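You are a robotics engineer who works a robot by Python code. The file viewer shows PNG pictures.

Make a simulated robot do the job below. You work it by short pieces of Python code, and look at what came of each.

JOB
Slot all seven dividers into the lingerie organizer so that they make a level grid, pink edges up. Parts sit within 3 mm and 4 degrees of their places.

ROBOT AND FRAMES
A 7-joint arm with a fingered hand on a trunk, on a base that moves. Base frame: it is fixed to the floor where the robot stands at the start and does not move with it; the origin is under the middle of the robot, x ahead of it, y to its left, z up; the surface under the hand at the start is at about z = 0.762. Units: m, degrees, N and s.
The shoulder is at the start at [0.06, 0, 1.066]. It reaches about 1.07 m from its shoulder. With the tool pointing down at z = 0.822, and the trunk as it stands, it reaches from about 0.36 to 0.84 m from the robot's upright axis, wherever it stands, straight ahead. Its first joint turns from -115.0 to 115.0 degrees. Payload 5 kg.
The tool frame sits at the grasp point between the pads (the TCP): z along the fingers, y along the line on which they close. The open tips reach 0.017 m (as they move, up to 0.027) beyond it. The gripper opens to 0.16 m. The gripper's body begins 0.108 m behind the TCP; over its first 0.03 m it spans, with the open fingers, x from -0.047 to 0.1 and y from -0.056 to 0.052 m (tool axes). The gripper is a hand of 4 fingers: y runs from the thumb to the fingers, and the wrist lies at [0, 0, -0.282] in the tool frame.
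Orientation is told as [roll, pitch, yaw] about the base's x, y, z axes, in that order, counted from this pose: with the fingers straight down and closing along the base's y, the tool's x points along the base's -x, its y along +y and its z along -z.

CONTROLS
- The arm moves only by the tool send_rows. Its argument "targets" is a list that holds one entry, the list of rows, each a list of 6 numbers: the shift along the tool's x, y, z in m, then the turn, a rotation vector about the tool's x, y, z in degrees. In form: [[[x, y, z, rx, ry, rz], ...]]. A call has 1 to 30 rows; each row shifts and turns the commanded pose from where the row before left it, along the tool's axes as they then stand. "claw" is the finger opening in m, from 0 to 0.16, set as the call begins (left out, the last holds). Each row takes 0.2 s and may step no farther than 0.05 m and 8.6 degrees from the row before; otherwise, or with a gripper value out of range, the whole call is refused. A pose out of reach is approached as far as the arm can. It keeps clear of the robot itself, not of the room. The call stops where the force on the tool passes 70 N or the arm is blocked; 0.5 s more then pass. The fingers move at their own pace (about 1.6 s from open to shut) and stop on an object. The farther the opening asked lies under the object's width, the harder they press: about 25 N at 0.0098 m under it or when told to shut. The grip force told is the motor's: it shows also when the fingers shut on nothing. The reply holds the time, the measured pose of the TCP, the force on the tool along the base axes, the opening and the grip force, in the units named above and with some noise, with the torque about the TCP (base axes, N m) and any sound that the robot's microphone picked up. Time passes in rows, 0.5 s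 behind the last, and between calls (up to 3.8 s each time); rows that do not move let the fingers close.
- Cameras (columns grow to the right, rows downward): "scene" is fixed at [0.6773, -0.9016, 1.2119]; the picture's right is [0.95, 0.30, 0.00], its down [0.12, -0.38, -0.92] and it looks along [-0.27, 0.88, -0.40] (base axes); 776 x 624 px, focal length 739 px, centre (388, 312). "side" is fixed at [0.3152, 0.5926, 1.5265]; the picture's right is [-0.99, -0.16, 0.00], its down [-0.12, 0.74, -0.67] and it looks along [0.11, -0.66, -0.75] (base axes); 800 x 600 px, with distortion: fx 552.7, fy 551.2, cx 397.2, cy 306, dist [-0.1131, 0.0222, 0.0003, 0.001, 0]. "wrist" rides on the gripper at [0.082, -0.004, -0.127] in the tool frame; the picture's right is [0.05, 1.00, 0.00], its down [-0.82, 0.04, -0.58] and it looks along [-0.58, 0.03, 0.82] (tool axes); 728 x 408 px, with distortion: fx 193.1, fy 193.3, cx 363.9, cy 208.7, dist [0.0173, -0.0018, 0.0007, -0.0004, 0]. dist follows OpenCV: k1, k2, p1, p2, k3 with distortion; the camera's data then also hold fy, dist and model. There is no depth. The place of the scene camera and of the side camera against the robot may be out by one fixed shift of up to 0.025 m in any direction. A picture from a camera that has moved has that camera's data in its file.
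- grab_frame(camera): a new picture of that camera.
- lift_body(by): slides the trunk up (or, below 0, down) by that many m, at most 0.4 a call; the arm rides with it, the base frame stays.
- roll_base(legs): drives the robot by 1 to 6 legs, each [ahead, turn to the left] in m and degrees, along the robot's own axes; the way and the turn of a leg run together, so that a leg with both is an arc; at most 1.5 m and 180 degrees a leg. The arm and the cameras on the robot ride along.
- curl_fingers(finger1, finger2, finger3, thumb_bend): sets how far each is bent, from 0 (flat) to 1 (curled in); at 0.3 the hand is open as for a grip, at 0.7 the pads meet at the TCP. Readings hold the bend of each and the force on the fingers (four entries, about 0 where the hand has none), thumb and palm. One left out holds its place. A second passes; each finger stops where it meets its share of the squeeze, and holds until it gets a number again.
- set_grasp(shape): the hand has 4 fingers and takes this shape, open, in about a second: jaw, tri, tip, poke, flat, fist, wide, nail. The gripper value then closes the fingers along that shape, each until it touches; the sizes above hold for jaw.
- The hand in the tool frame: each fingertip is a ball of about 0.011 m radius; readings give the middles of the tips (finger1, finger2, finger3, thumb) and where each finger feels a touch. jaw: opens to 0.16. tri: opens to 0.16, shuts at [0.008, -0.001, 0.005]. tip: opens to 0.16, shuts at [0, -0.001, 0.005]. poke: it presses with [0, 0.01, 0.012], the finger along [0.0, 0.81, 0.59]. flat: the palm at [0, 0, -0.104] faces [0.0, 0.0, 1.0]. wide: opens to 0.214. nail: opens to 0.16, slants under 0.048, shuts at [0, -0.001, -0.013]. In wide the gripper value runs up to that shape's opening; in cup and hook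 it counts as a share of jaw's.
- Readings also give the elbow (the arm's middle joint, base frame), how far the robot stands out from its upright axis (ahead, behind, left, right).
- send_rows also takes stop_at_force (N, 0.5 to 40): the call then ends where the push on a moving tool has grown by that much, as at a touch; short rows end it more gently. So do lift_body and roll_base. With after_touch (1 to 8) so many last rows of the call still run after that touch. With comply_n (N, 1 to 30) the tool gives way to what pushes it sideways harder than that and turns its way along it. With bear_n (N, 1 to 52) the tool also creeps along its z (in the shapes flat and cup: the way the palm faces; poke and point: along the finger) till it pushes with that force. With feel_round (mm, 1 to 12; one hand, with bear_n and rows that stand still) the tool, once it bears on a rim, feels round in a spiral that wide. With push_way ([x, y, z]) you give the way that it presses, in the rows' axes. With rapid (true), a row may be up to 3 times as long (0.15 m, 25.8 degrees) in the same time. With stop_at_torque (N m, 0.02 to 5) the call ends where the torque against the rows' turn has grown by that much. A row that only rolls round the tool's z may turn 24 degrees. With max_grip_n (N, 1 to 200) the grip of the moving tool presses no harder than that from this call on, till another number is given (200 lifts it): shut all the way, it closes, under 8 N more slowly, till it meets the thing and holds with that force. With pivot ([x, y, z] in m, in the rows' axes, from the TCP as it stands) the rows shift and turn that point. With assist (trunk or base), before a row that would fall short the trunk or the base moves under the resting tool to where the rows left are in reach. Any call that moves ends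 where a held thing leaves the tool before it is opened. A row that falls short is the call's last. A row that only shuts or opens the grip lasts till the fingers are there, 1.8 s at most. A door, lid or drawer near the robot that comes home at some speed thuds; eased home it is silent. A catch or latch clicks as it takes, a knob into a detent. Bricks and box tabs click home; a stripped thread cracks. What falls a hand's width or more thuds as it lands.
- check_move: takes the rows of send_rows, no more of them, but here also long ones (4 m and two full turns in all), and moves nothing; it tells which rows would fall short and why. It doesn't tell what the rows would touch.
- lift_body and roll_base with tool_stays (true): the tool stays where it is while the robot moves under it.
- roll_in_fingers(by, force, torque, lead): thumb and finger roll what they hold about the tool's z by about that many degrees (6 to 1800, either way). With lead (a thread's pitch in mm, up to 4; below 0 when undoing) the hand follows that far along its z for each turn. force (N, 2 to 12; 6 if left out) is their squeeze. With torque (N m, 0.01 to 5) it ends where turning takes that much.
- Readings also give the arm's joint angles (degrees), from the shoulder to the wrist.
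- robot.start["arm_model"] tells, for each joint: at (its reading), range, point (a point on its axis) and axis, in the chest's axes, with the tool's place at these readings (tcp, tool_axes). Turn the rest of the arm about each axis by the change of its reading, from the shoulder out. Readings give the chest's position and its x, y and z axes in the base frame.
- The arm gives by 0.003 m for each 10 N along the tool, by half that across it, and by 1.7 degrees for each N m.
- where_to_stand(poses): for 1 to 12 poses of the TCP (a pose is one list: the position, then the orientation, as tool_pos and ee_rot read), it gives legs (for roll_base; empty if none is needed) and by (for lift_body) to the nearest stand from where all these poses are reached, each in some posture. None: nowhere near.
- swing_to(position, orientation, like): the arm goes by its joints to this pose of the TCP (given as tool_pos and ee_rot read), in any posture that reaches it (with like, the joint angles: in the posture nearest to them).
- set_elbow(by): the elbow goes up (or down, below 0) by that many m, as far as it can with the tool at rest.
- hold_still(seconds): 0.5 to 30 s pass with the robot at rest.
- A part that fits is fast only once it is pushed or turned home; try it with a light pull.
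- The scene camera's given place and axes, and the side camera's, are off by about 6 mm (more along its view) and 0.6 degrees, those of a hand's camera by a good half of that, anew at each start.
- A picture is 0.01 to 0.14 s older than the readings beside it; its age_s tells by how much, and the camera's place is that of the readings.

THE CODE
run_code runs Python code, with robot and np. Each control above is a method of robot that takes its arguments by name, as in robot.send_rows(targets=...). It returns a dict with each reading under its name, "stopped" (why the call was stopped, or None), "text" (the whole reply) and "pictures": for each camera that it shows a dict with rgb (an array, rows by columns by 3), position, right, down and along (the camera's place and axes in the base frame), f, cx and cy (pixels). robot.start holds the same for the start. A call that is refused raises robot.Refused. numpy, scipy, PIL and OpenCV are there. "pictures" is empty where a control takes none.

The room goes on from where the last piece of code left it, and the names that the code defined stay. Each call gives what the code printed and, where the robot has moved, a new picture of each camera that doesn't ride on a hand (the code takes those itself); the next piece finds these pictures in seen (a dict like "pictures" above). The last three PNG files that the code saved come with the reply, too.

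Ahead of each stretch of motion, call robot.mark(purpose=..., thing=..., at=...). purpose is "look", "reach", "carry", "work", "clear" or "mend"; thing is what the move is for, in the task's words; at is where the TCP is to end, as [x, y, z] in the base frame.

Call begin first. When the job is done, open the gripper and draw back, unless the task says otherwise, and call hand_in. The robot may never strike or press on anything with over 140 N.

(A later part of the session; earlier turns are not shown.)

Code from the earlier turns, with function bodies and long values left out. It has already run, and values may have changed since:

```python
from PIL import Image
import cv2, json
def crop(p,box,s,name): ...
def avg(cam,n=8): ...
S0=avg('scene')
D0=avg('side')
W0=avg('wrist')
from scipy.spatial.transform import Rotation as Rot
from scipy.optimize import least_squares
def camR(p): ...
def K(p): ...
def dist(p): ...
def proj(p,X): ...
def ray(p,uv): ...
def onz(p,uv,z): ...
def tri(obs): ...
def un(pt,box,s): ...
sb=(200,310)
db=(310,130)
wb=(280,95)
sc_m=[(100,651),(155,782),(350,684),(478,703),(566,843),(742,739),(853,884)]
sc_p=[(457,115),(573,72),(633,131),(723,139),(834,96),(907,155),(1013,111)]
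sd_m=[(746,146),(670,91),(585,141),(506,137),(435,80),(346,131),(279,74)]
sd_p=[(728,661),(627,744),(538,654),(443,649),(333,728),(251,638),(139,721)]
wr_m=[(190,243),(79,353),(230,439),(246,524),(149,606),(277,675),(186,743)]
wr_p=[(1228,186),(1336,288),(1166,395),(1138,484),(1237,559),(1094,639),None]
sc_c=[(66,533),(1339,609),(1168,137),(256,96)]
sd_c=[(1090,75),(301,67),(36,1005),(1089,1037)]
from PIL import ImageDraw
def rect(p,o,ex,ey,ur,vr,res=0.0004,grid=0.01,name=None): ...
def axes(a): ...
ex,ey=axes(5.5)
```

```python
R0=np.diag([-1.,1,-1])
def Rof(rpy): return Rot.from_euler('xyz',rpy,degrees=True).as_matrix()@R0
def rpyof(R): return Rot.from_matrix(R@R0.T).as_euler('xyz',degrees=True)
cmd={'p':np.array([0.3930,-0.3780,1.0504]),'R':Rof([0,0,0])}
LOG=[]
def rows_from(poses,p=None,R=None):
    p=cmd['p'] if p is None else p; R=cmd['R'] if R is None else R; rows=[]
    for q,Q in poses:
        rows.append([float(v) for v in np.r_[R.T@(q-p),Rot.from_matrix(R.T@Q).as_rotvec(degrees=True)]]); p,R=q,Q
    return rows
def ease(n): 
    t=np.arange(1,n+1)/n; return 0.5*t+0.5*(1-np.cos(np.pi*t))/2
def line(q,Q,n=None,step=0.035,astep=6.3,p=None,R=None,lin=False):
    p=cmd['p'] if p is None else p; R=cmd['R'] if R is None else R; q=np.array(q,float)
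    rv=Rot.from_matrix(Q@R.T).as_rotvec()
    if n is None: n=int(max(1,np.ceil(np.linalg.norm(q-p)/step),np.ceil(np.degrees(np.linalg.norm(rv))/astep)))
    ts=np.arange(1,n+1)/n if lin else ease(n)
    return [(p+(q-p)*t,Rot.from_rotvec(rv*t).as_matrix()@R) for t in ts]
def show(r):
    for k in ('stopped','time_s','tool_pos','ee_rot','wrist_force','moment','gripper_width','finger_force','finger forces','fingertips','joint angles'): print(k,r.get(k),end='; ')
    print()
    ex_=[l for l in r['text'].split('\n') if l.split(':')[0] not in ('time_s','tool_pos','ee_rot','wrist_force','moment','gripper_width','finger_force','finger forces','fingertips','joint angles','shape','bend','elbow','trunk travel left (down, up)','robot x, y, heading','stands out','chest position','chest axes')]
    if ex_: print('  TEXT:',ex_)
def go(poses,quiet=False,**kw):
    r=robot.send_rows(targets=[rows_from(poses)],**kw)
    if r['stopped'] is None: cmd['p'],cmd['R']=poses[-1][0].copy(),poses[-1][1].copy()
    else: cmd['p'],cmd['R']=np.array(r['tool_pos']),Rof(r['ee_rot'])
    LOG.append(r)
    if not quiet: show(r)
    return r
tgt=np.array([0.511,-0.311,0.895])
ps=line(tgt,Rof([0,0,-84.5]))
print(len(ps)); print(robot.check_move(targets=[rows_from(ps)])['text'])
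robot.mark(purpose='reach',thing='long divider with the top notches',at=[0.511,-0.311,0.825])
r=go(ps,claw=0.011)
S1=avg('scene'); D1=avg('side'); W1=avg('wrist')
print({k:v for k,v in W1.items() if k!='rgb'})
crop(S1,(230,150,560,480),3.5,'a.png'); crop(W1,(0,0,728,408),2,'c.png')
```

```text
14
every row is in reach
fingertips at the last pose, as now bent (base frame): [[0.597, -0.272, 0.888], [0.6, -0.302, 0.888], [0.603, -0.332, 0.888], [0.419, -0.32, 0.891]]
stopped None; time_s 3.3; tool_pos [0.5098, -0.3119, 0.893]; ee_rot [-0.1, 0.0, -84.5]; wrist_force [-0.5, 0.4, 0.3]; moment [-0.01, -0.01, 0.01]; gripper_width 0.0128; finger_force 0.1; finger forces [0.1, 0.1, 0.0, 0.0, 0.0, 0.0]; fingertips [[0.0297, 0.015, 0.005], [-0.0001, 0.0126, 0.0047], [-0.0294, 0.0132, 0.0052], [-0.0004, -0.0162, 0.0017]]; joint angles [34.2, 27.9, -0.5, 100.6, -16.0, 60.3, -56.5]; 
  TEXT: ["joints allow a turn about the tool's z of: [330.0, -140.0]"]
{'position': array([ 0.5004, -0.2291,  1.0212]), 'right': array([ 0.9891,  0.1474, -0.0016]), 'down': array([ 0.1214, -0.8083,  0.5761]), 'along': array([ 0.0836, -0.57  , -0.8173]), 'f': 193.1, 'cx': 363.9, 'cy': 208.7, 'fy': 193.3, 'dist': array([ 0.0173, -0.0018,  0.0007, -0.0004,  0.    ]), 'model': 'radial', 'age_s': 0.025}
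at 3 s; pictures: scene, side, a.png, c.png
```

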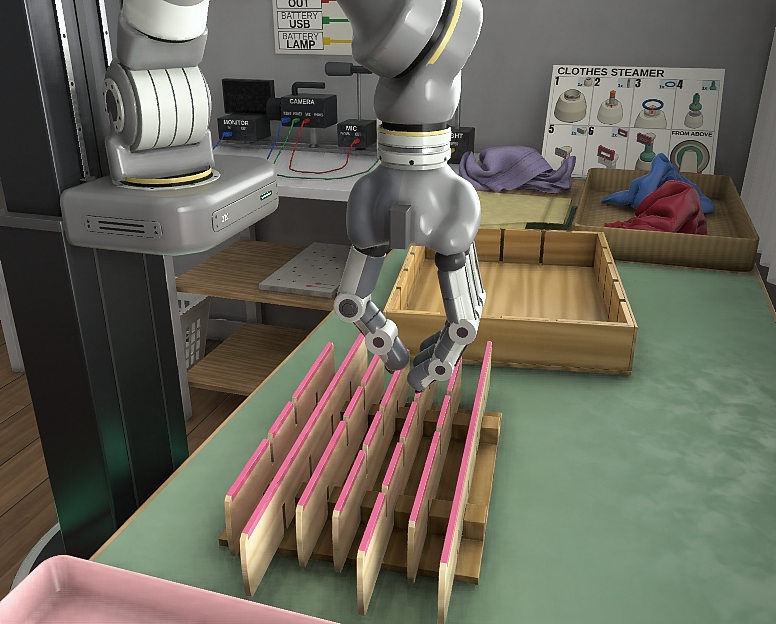

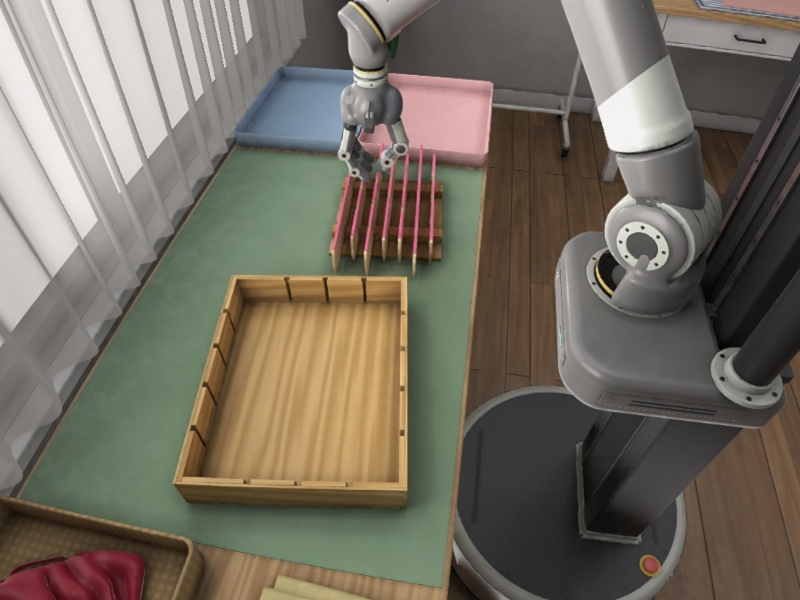

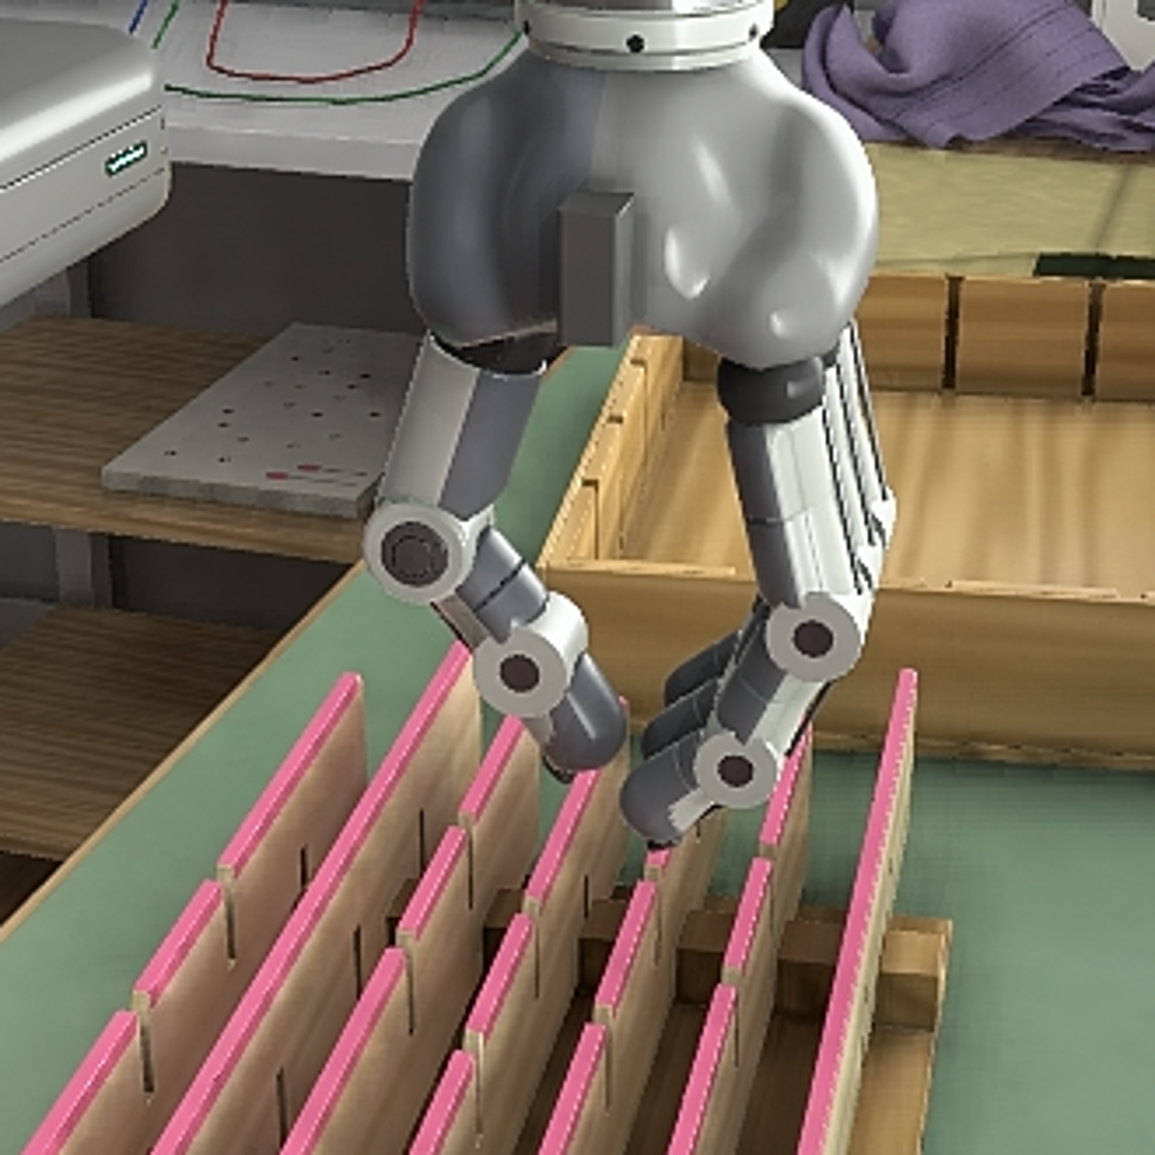

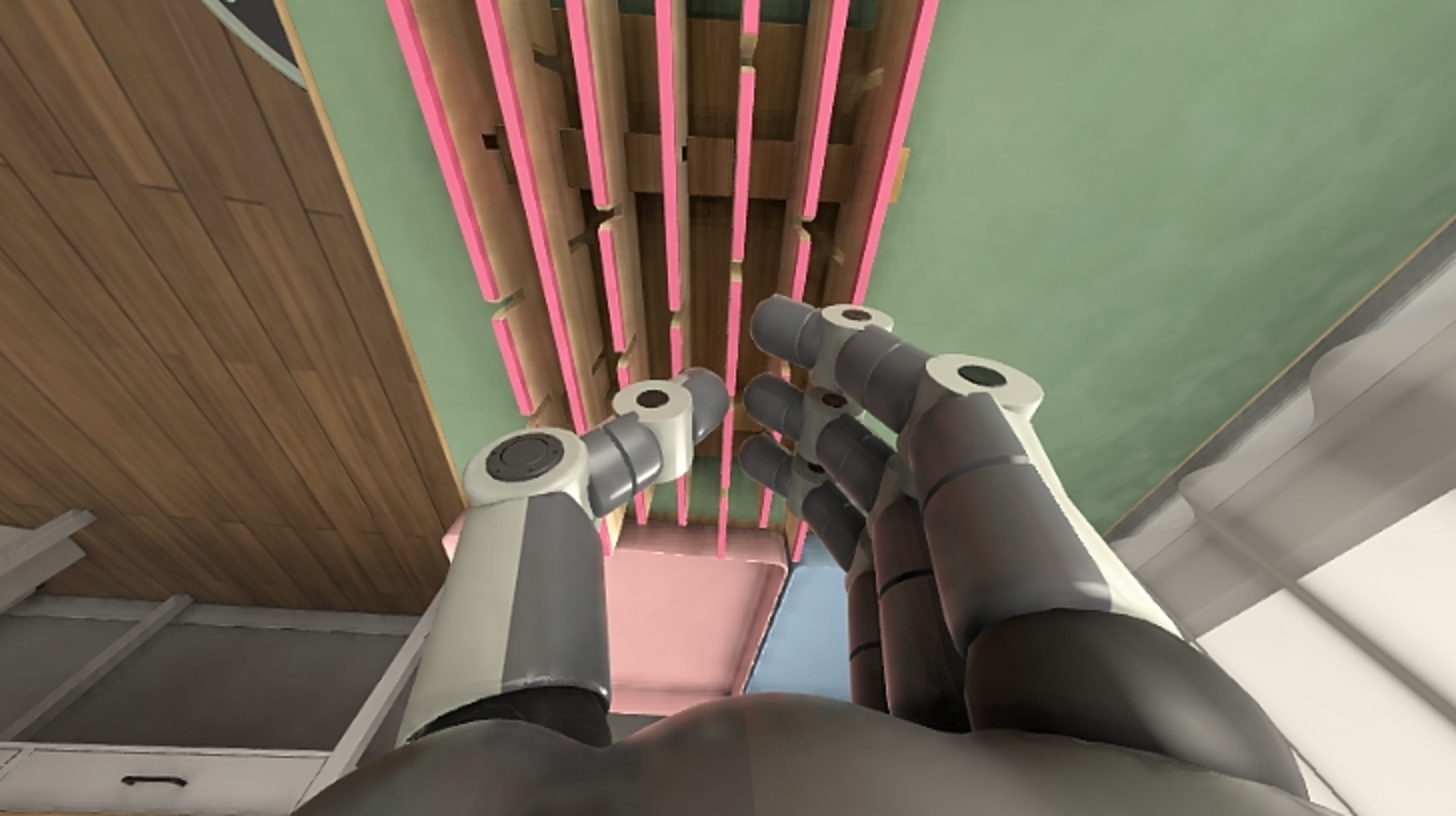

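```python
print(r['text'])
# tool pose from the wrist camera's data
Rc_t=np.array([[0.0507,0.9987,0.0008],[-0.816,0.042,-0.5766],[-0.5758,0.0286,0.8171]])
for W,rpy in ((W0,[0,0,0]),(W1,[0,0,-84.5])):
    print(camR(W)@Rof(rpy), W['position']-Rof(rpy)@np.array([0.082,-0.004,-0.127]))
print([robot.grab_frame(camera='wrist')['pictures']['wrist']['position'] for _ in range(3)])
crop(W1,(180,0,480,160),5,'a.png'); crop(W1,(220,130,540,300),4.5,'b.png'); crop(S1,(325,280,485,400),9,'c.png')
```

```text
time_s: 3.3
tool_pos: [0.5098, -0.3119, 0.893]
ee_rot: [-0.1, 0.0, -84.5]
wrist_force: [-0.5, 0.4, 0.3]
moment: [-0.01, -0.01, 0.01]
gripper_width: 0.0128
finger_force: 0.1
shape: jaw
bend: [0.69, 0.69, 0.69, 0.67]
finger forces: [0.1, 0.1, 0.0, 0.0, 0.0, 0.0]
fingertips: [[0.0297, 0.015, 0.005], [-0.0001, 0.0126, 0.0047], [-0.0294, 0.0132, 0.0052], [-0.0004, -0.0162, 0.0017]]
joint angles: [34.2, 27.9, -0.5, 100.6, -16.0, 60.3, -56.5]
elbow: [0.2375, -0.1227, 1.3877]
joints allow a turn about the tool's z of: [330.0, -140.0]
trunk travel left (down, up): [-0.675, 0.315]
robot x, y, heading: [0.0023, -0.0026, 0.2]
stands out: [0.581, 0.302, 0.345, 0.378]
chest position: [0.0004, -0.0006, 1.0663]
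chest axes: [[1.0, 0.0, -0.0001], [0.0, 1.0, 0.0001], [0.0001, -0.0001, 1.0]]
[[ 0.0508  0.9987  0.0008]
 [-0.816   0.0419 -0.5765]
 [-0.5758  0.0286  0.8171]] [ 0.3933 -0.3784  1.0505]
[[ 0.0519  0.9987  0.0016]
 [-0.8162  0.0434 -0.5761]
 [-0.5754  0.0286  0.8174]] [ 0.5122 -0.3103  0.8942]
[array([ 0.5004, -0.2291,  1.0212]), array([ 0.5004, -0.2291,  1.0212]), array([ 0.5004, -0.2291,  1.0212])]
at 3 s; pictures: a.png, b.png, c.png
```

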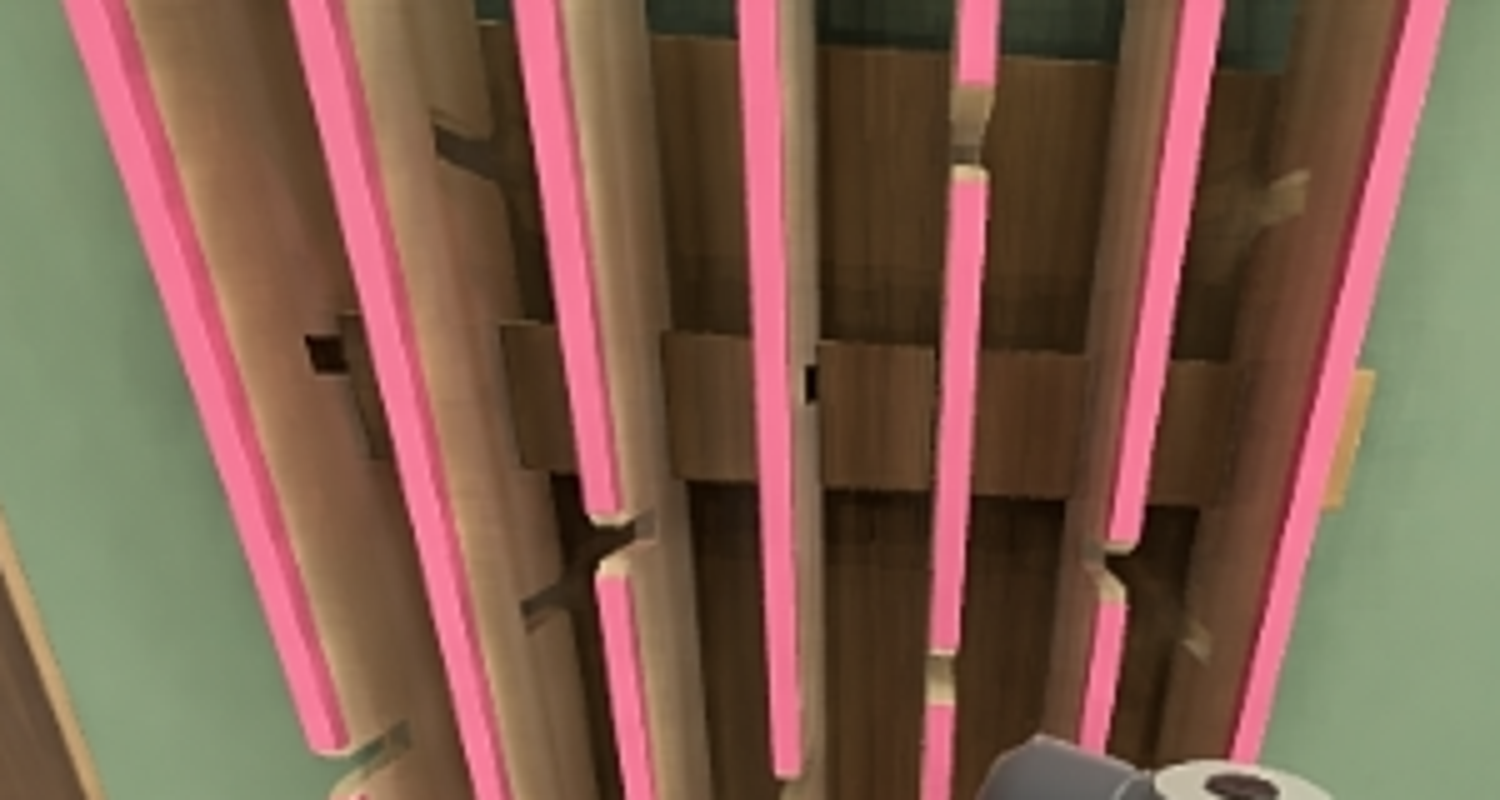

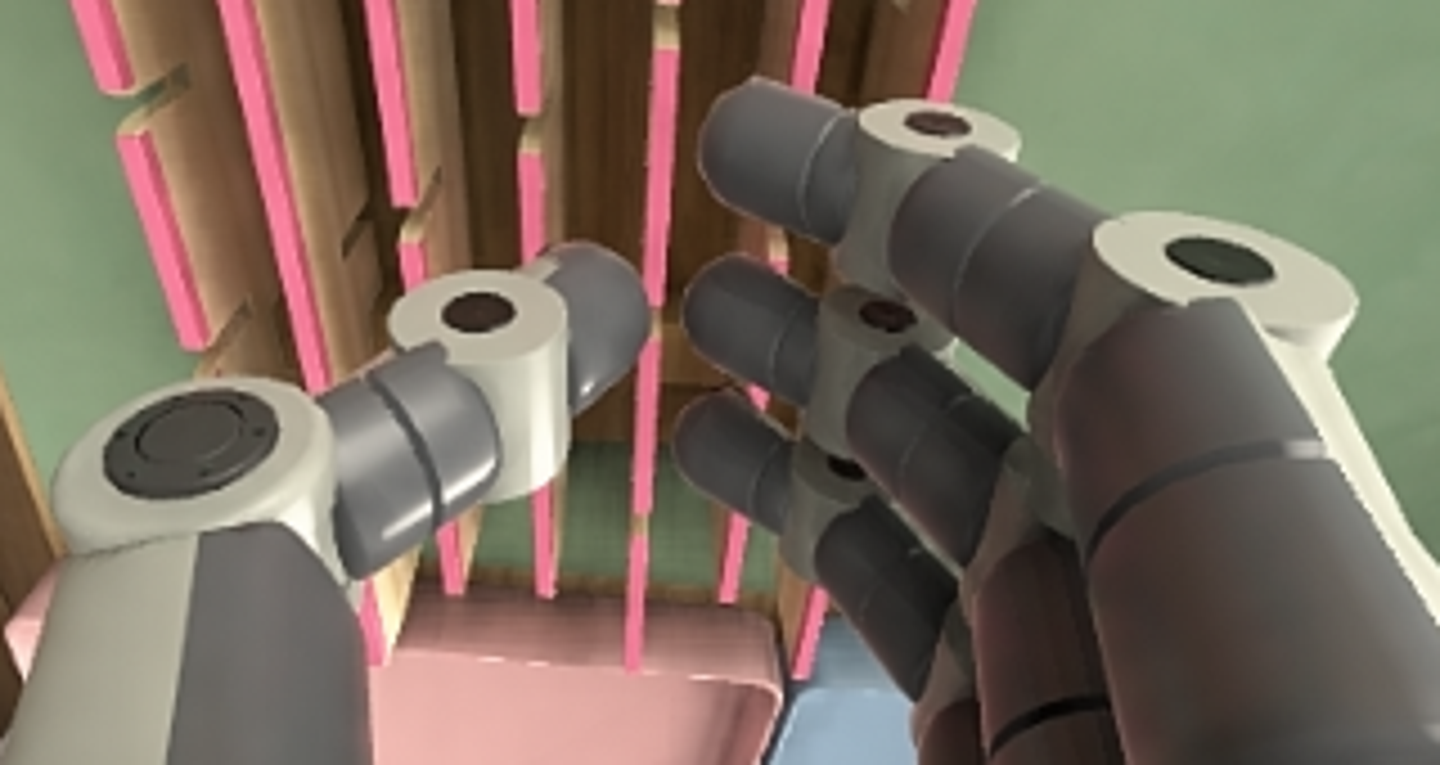

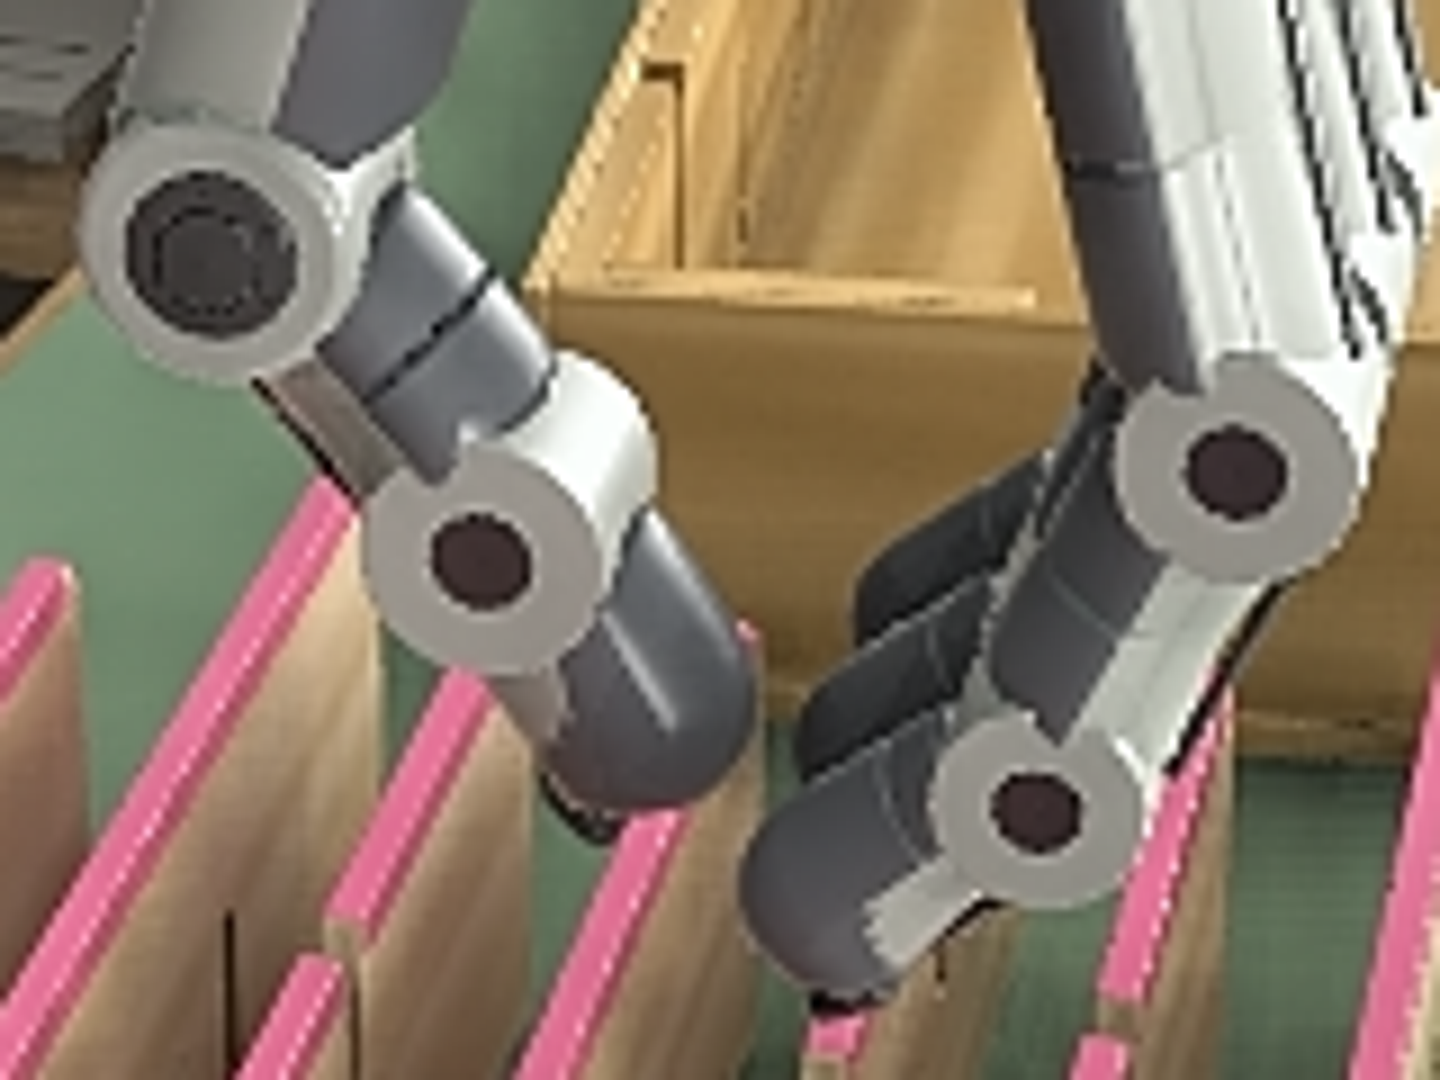

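```python
CAMT=np.array([0.082,-0.004,-0.127]); RCT=camR(W0)@Rof([0,0,0])
def toolpose(W):
    R=camR(W).T@RCT; return W['position']-R@CAMT,R
def corr(p,dt,dr,shift=np.zeros(3),local=False):
    q=dict(p);M=camR(p);M2=Rot.from_rotvec(np.radians(dr)).as_matrix()@M
    q['right'],q['down'],q['along']=M2; q['position']=p['position']+M.T@dt+shift; return q
PR={}  # name:(init,sigma)
def addp(n,v,s): PR[n]=(np.atleast_1d(np.array(v,float)),np.broadcast_to(np.array(s,float),np.atleast_1d(v).shape).copy())
addp('shift',[0,0,0],0.015)
for c in 'SD': addp(c+'t',[0,0,0],[0.004,0.004,0.006]); addp(c+'r',[0,0,0],0.45)
addp('Wt',[0,0,0],[0.002,0.002,0.003]); addp('Wr',[0,0,0],0.3)
addp('rack',[0.481,-0.314,5.5,0.833],[0.05,0.05,5,0.05]); addp('du',np.zeros(7),0.0004); addp('dv',np.zeros(7),0.0005)
addp('pitch',0.03,0.001); addp('Ls',0.146,0.01); addp('Ll',0.186,0.01); addp('nl',0.074,0.005); addp('ns',[0.0115,0.056],0.005); addp('nh',0.0047,0.002)
addp('box',[0.533,0.14,8.4,0.833],[0.05,0.05,5,0.05]); addp('bw',[0.155,0.195],0.01); addp('gl',[0.188,0.148],0.01); addp('bh',0.07,0.02)
addp('fj',[0.035,-0.01,0.05,-0.045,0.0105,0.011],[.02,.02,.02,.02,.002,.002]); addp('tj',[-0.033,-0.018,-0.055,-0.05,0.0115,0.014],[.02,.02,.02,.02,.003,.003])
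for i in range(2): addp('Wp%d'%i,[0,0,0],0.0006)
def pack(): return np.concatenate([v[0] for v in PR.values()]),np.concatenate([v[1] for v in PR.values()])
def unpack(x):
    o={};i=0
    for n,(v,s) in PR.items(): o[n]=x[i:i+len(v)];i+=len(v)
    return o
def rackpt(m,i,v,dz=0,du=0):
    ex,ey=axes(m['rack'][2]); return np.array([m['rack'][0],m['rack'][1],m['rack'][3]+dz])+ex*((i-4)*m['pitch'][0]+m['du'][i-1]+du)+ey*(v+m['dv'][i-1])
def boxpt(m,u,v,dz=0):
    ex,ey=axes(m['box'][2]); return np.array([m['box'][0],m['box'][1],m['box'][3]+dz])+ex*u+ey*v
def ends(m,i):
    h=m['nh'][0];a,b=m['ns'];n=m['nl'][0]
    if i in(2,7): return [-m['Ll'][0],m['Ll'][0]]
    if i==5: N=[-1.5*n,-.5*n,.5*n,1.5*n];L=m['Ll'][0]
    else: N=[-b,a] if i in(1,4) else [-a,b];L=m['Ls'][0]
    return [-L]+[x+s*h for x in N for s in(-1,1)]+[L]
WS=[W0,W1]
def cam(m,c):
    if c=='S': return corr(S0,m['St'],m['Sr'],m['shift'])
    if c=='D': return corr(D0,m['Dt'],m['Dr'],m['shift'])
    return corr(WS[c],m['Wt'],m['Wr'],m['Wp%d'%c])
OBS=[]
def ob(c,f,uv,s=0.4,tag=''): OBS.append((c,f,np.array(uv,float),s,tag))
def pe(i,k): return lambda m:rackpt(m,i,ends(m,i)[k])
for i,k,pt in [(1,4,(330,750)),(3,4,(601,515)),(3,3,(612,575)),(4,4,(786,775)),(5,8,(976,84)),(5,7,(968,181)),(5,6,(945,651)),(5,5,(940,703)),(6,4,(1125,546)),(6,3,(1112,600))]: ob(1,pe(i,k),un(pt,(180,0),5),tag=f'w1 {i} {k}')
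for i,k,pt in [(1,3,(129,135)),(1,2,(192,348)),(3,2,(403,205)),(3,1,(411,241)),(3,0,(453,594)),(4,3,(531,153)),(4,0,(546,597)),(5,4,(655,305)),(5,3,(651,338)),(5,2,(642,513)),(5,1,(640,535)),(5,0,(632,668)),(6,0,(727,601)),(7,0,(801,677)),(2,0,(378,663))]: ob(1,pe(i,k),un(pt,(220,130),4.5),tag=f'w1 {i} {k}')
ex,ey=axes(5.5)
rs={1:[254,534,568,762,793,1224],2:[120,1360],3:[254,681,711,909,939,1224],4:[254,535,567,762,792,1226],5:[120,351,384,598,629,845,876,1089,1124,1358],6:[254,681,712,909,941,1226],7:[121,1360]}
for i,xs in rs.items():
    for k,x in enumerate(xs):
        y=103+100*(i-1)-0.5*(i>4)+3.6*(x-120)/1240
        X=np.array([0.4845,-0.3235,0.841])+ey*(-0.22+x*0.0003)-ex*(0.12-y*0.0003); ob('S',pe(i,k),proj(S0,X)[0],tag=f's {i} {k}')
for i in range(7):
    ob('D',pe(i+1,0),un(sd_m[i],db,6),0.5,f'd {i+1} 0'); ob('D',pe(i+1,-1),un(sd_p[i],db,6),0.4,f'd {i+1} e')
    ob(0,pe(i+1,0),un(wr_m[i],wb,6),0.5,f'w0 {i+1} 0')
    if wr_p[i]: ob(0,pe(i+1,-1),un(wr_p[i],wb,6),0.5,f'w0 {i+1} e')
sg=[(-1,-1),(1,-1),(1,1),(-1,1)]
def bc(k,dz=0): return lambda m:boxpt(m,sg[k][0]*m['bw'][0],sg[k][1]*m['bw'][1],-dz*m['bh'][0])
for k in range(4):
    ob('S',bc(k),un(sc_c[k],(370,205),5),0.6,f'sb {k}'); ob('D',bc(k),un(sd_c[k],(165,260),4.5),0.5,f'db {k}')
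ob('S',bc(0,1),un((72,768),(370,205),5),0.8,'sbb0');ob('S',bc(1,1),un((1306,849),(370,205),5),0.6,'sbb1')
ob('D',bc(2,1),un((100,1092),(165,260),4.5),0.6,'dbb2');ob('D',bc(3,1),un((1085,1122),(165,260),4.5),0.6,'dbb3')
ex,ey=axes(8.25)
def dr_(x,y): return proj(D0,np.array([0.5385,0.1317,0.841])+ex*(-0.2+x*0.0004)+ey*(0.22-y*0.0004))[0]
def gu(m,j): return [-2*m['ns'][0]-m['ns'][1],-m['ns'][0],m['ns'][1]][j]
for j,(a,b) in enumerate([((293,1020),(286,78)),((462,1020),(455,78)),((632,1019),(624,77))]):
    ob('D',lambda m,j=j:boxpt(m,gu(m,j),-m['gl'][0]),dr_(*a),0.5,f'dg-{j}');ob('D',lambda m,j=j:boxpt(m,gu(m,j),m['gl'][0]),dr_(*b),0.6,f'dg+{j}')
for j,(a,b) in enumerate([((119,827),(861,825)),((118,642),(859,641)),((117,457),(857,456)),((116,273),(855,270))]):
    ob('D',lambda m,j=j:boxpt(m,-m['gl'][1],(j-1.5)*m['nl'][0]),dr_(*a),0.5,f'dh-{j}');ob('D',lambda m,j=j:boxpt(m,m['gl'][1],(j-1.5)*m['nl'][0]),dr_(*b),0.5,f'dh+{j}')
def tl(i,f):
    p,R=toolpose(WS[i]); return lambda m:p+m['Wp%d'%i]+R@np.array(f(m))
w_=lambda pt:un(pt,(220,130),4.5); s_=lambda pt:un(pt,(325,280),9)
ob(1,tl(1,lambda m:[0.03+m['fj'][4],m['fj'][0],m['fj'][1]]),w_((938,123)),.6,'f1dip');ob(1,tl(1,lambda m:[0.03+m['fj'][5],m['fj'][2],m['fj'][3]]),w_((1220,260)),.8,'f1pip')
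ob(1,tl(1,lambda m:[m['fj'][4],m['fj'][0],m['fj'][1]]),w_((886,315)),.8,'f2dip')
ob('S',tl(1,lambda m:[-0.03-m['fj'][4],m['fj'][0],m['fj'][1]]),s_((1036,813)),.6,'f3dip');ob('S',tl(1,lambda m:[-0.03-m['fj'][5],m['fj'][2],m['fj'][3]]),s_((1236,472)),.6,'f3pip')
ob(1,tl(1,lambda m:[m['tj'][4],m['tj'][0],m['tj'][1]]),w_((478,313)),.4,'tdip');ob(1,tl(1,lambda m:[m['tj'][5],m['tj'][2],m['tj'][3]]),w_((191,443)),.6,'tpip')
ob('S',tl(1,lambda m:[-m['tj'][4],m['tj'][0],m['tj'][1]]),s_((481,562)),.4,'tdipS');ob('S',tl(1,lambda m:[-m['tj'][5],m['tj'][2],m['tj'][3]]),s_((212,255)),.4,'tpipS')
ob(1,tl(1,lambda m:[0,0.0133,0.005]),w_((738,311)),1.2,'f2tip');ob(1,tl(1,lambda m:[0.03,0.0138,0.005]),w_((768,148)),1.2,'f1tip');ob(1,tl(1,lambda m:[0,-0.0162,0.002]),w_((585,307)),1.2,'ttip')
ob('S',tl(1,lambda m:[-0.03,0.0133,0.005]),s_((845,888)),1.,'f3tipS');ob('S',tl(1,lambda m:[0,-0.0162,0.002]),s_((645,703)),1.,'ttipS')
EXTRA=[lambda m:(m['box'][3]-m['bh'][0]-0.762)/0.002]
def fit(x0=None,verbose=True):
    mu,sg_=pack()
    def res(z):
        m=unpack(mu+z*sg_);cs={};out=[z]
        by={}
        for o in OBS: by.setdefault(o[0],[]).append(o)
        for c,os in by.items():
            uv=proj(cam(m,c),np.array([o[1](m) for o in os]))
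            out.append(((uv-np.array([o[2] for o in os]))/np.array([o[3] for o in os])[:,None]).ravel())
        out+= [np.atleast_1d(f(m)) for f in EXTRA]
        return np.concatenate(out)
    s=least_squares(res,np.zeros(len(mu)),loss='soft_l1',f_scale=2.5)
    m=unpack(mu+s.x*sg_);C=np.linalg.inv(s.jac.T@s.jac);sd=unpack(np.sqrt(np.diag(C))*sg_)
    if verbose:
        print('cost',s.cost,len(s.fun))
        for n in m: print(n,m[n],'+-',sd[n])
        for o in OBS:
            e=proj(cam(m,o[0]),o[1](m))[0]-o[2]
            if np.abs(e).max()>2*o[3]: print(o[4],e.round(1))
    return m
M=fit()
```

```text
cost 46.825015148305724 334
shift [ 0.0018  0.0059 -0.0067] +- [0.0031 0.0037 0.0035]
St [ 0.0013  0.0023 -0.0016] +- [0.0034 0.0035 0.0044]
Sr [0.0575 0.6354 0.0938] +- [0.0698 0.1344 0.0919]
Dt [ 0.0013  0.0004 -0.005 ] +- [0.0034 0.0034 0.0046]
Dr [ 0.1689 -0.2019  0.3821] +- [0.0945 0.1305 0.1507]
Wt [-0.0028 -0.0003  0.0014] +- [0.0006 0.0005 0.0009]
Wr [0.1394 0.1806 0.1618] +- [0.1072 0.1133 0.1414]
rack [ 0.4814 -0.3183  5.9049  0.8307] +- [0.0006 0.0006 0.1442 0.0008]
du [ 0.      0.     -0.      0.     -0.0001 -0.      0.0001] +- [0.0003 0.0003 0.0002 0.0002 0.0002 0.0002 0.0003]
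dv [-0.      0.     -0.     -0.     -0.0001 -0.0001  0.0002] +- [0.0003 0.0003 0.0003 0.0003 0.0002 0.0003 0.0003]
pitch [0.0301] +- [0.0001]
Ls [0.1458] +- [0.0005]
Ll [0.1858] +- [0.0006]
nl [0.0742] +- [0.0003]
ns [0.012  0.0561] +- [0.0002 0.0003]
nh [0.0048] +- [0.0001]
box [0.5312 0.1392 8.8351 0.8303] +- [0.0014 0.0019 0.1594 0.0009]
bw [0.156 0.196] +- [0.0006 0.0008]
gl [0.1895 0.1489] +- [0.0008 0.0006]
bh [0.066] +- [0.0008]
fj [ 0.0331 -0.012   0.0507 -0.05    0.0111  0.0123] +- [0.0005 0.001  0.0006 0.0009 0.0006 0.0006]
tj [-0.0289 -0.0177 -0.056  -0.0499  0.0112  0.0128] +- [0.0005 0.001  0.0008 0.0011 0.0009 0.0012]
Wp0 [0.0002 0.0006 0.0002] +- [0.0005 0.0006 0.0005]
Wp1 [-0.0002 -0.0006 -0.0004] +- [0.0005 0.0006 0.0005]
w1 1 4 [-0.9  0.4]
ttipS [-2.2 -0.5]
at 3 s; pictures: none, as the robot has not moved
```

```python
def toolcam(m=None):
    m=m or M
    p=dict(W0);p['right'],p['down'],p['along']=RCT;p['position']=CAMT.copy();return corr(p,m['Wt'],m['Wr'])
TC=toolcam()
def ontoolx(uv,x):
    d=ray(TC,uv);return TC['position']+d*(x-TC['position'][0])/d[0]
for n,pt,x in (('thumb in',(650,312),0),('f2 in',(683,311),0),('f1 in',(699,150),0.03),('f3 in',(674,440),-0.03),('thumb top',(585,243),0),('f2 top',(738,254),0)):
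    print(n,ontoolx(w_(pt),x))
def overlay(p,pts,box,s,name=None,col=(0,255,255),lines=()):
    im=crop(p,box,s,'tmp.jpg');d=ImageDraw.Draw(im)
    f=lambda X:(proj(p,X)+0.5-np.array(box[:2]))*s
    if len(pts):
        for u,v in f(np.array(pts)): d.ellipse([u-1.2,v-1.2,u+1.2,v+1.2],fill=col)
    for a,b in lines:
        q=f(np.linspace(a,b,12)); d.line([tuple(x) for x in q],fill=col,width=1)
    if name: im.save(name)
    return im
def ball(c,r,p):
    c=np.array(c);d=c-p['position'];d/=np.linalg.norm(d);a=np.cross(d,[0,1,0]);a/=np.linalg.norm(a);b=np.cross(d,a)
    return [c+r*(a*np.cos(t)+b*np.sin(t)) for t in np.linspace(0,6.28,30)]
q=dict(TC);q['rgb']=W1['rgb']
overlay(q,ball([0,-0.0162,0.002],0.0125,q)+ball([0,0.0133,0.005],0.0105,q)+ball([0.03,0.0135,0.005],0.0105,q)+ball([-0.03,0.0133,0.005],0.0105,q),(320,140,440,250),10,'a.png')
print(rackpt(M,5,0))
```

```text
thumb in [ 0.     -0.0032  0.0024]
f2 in [0.     0.0026 0.0032]
f1 in [0.03   0.0028 0.0023]
f3 in [-0.03    0.003   0.0035]
thumb top [ 0.     -0.0161  0.0265]
f2 top [0.    0.014 0.025]
[ 0.5113 -0.3153  0.8307]
at 3 s; pictures: a.png
```

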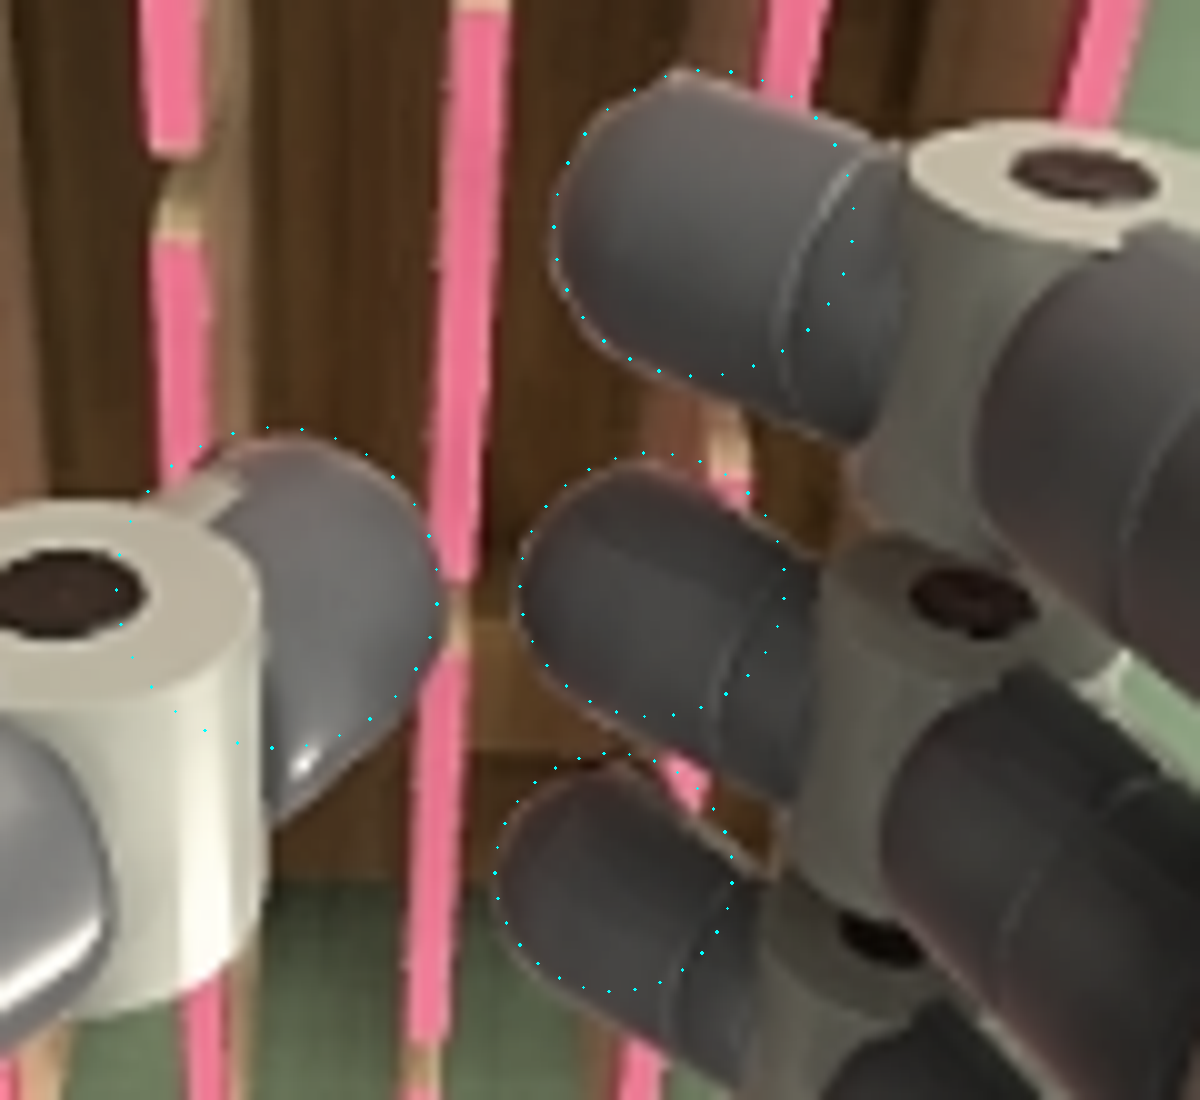

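```python
tp,tR=toolpose(W1);tp=tp+M['Wp1'];print(tp,rpyof(tR),cmd['p'])
OFF=cmd['p']-tp   # commanded minus model world
ex,ey=axes(M['rack'][2])
g=rackpt(M,5,0)+ex*0.0003+OFF
Rg=Rof([0,0,-84.1])
robot.mark(purpose='reach',thing='long divider with the top notches',at=[float(g[0]),float(g[1]),0.836])
r=go(line([g[0],g[1],0.851],Rg,n=4))
r=go(line([g[0],g[1],0.835],Rg,n=8,lin=True),stop_at_force=4)
W2=avg('wrist',4);S2=avg('scene',4)
print(toolpose(W2)[0])
crop(W2,(270,100,490,300),5.5,'a.png');crop(S2,(325,340,485,460),9,'b.png')
```

```text
[ 0.512  -0.3109  0.8938] [ -0.0466   0.0271 -84.4333] [ 0.511 -0.311  0.895]
stopped None; time_s 4.6; tool_pos [0.5098, -0.3155, 0.8503]; ee_rot [-0.2, 0.1, -84.0]; wrist_force [-0.4, 0.3, 0.0]; moment [0.02, -0.02, -0.01]; gripper_width 0.0113; finger_force 0.0; finger forces [0.0, 0.0, 0.1, 0.1, 0.1, 0.0]; fingertips [[0.0303, 0.0149, 0.0054], [-0.0003, 0.0149, 0.0061], [-0.0301, 0.015, 0.0063], [0.0001, -0.0178, 0.004]]; joint angles [34.7, 31.9, -0.3, 101.6, -14.3, 54.5, -55.6]; 
  TEXT: ["joints allow a turn about the tool's z of: [330.0, -140.0]"]
stopped None; time_s 6.5; tool_pos [0.5099, -0.3155, 0.836]; ee_rot [-0.1, 0.1, -84.0]; wrist_force [-1.1, 0.0, 1.0]; moment [0.0, -0.07, -0.02]; gripper_width 0.0113; finger_force 0.2; finger forces [0.0, 0.3, 0.9, 0.0, 0.2, 0.0]; fingertips [[0.0303, 0.0149, 0.0054], [-0.0003, 0.0149, 0.0061], [-0.0301, 0.015, 0.0063], [0.0001, -0.0178, 0.004]]; joint angles [34.7, 33.2, -0.3, 101.9, -13.7, 52.5, -55.0]; 
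  TEXT: ['touch: [-, [-0.0001, 0.032, 0.0045], [-0.0298, 0.0313, 0.0049], -]', "joints allow a turn about the tool's z of: [330.0, -140.0]"]
[ 0.5114 -0.3155  0.8344]
at 7 s; pictures: scene, side, a.png, b.png
```

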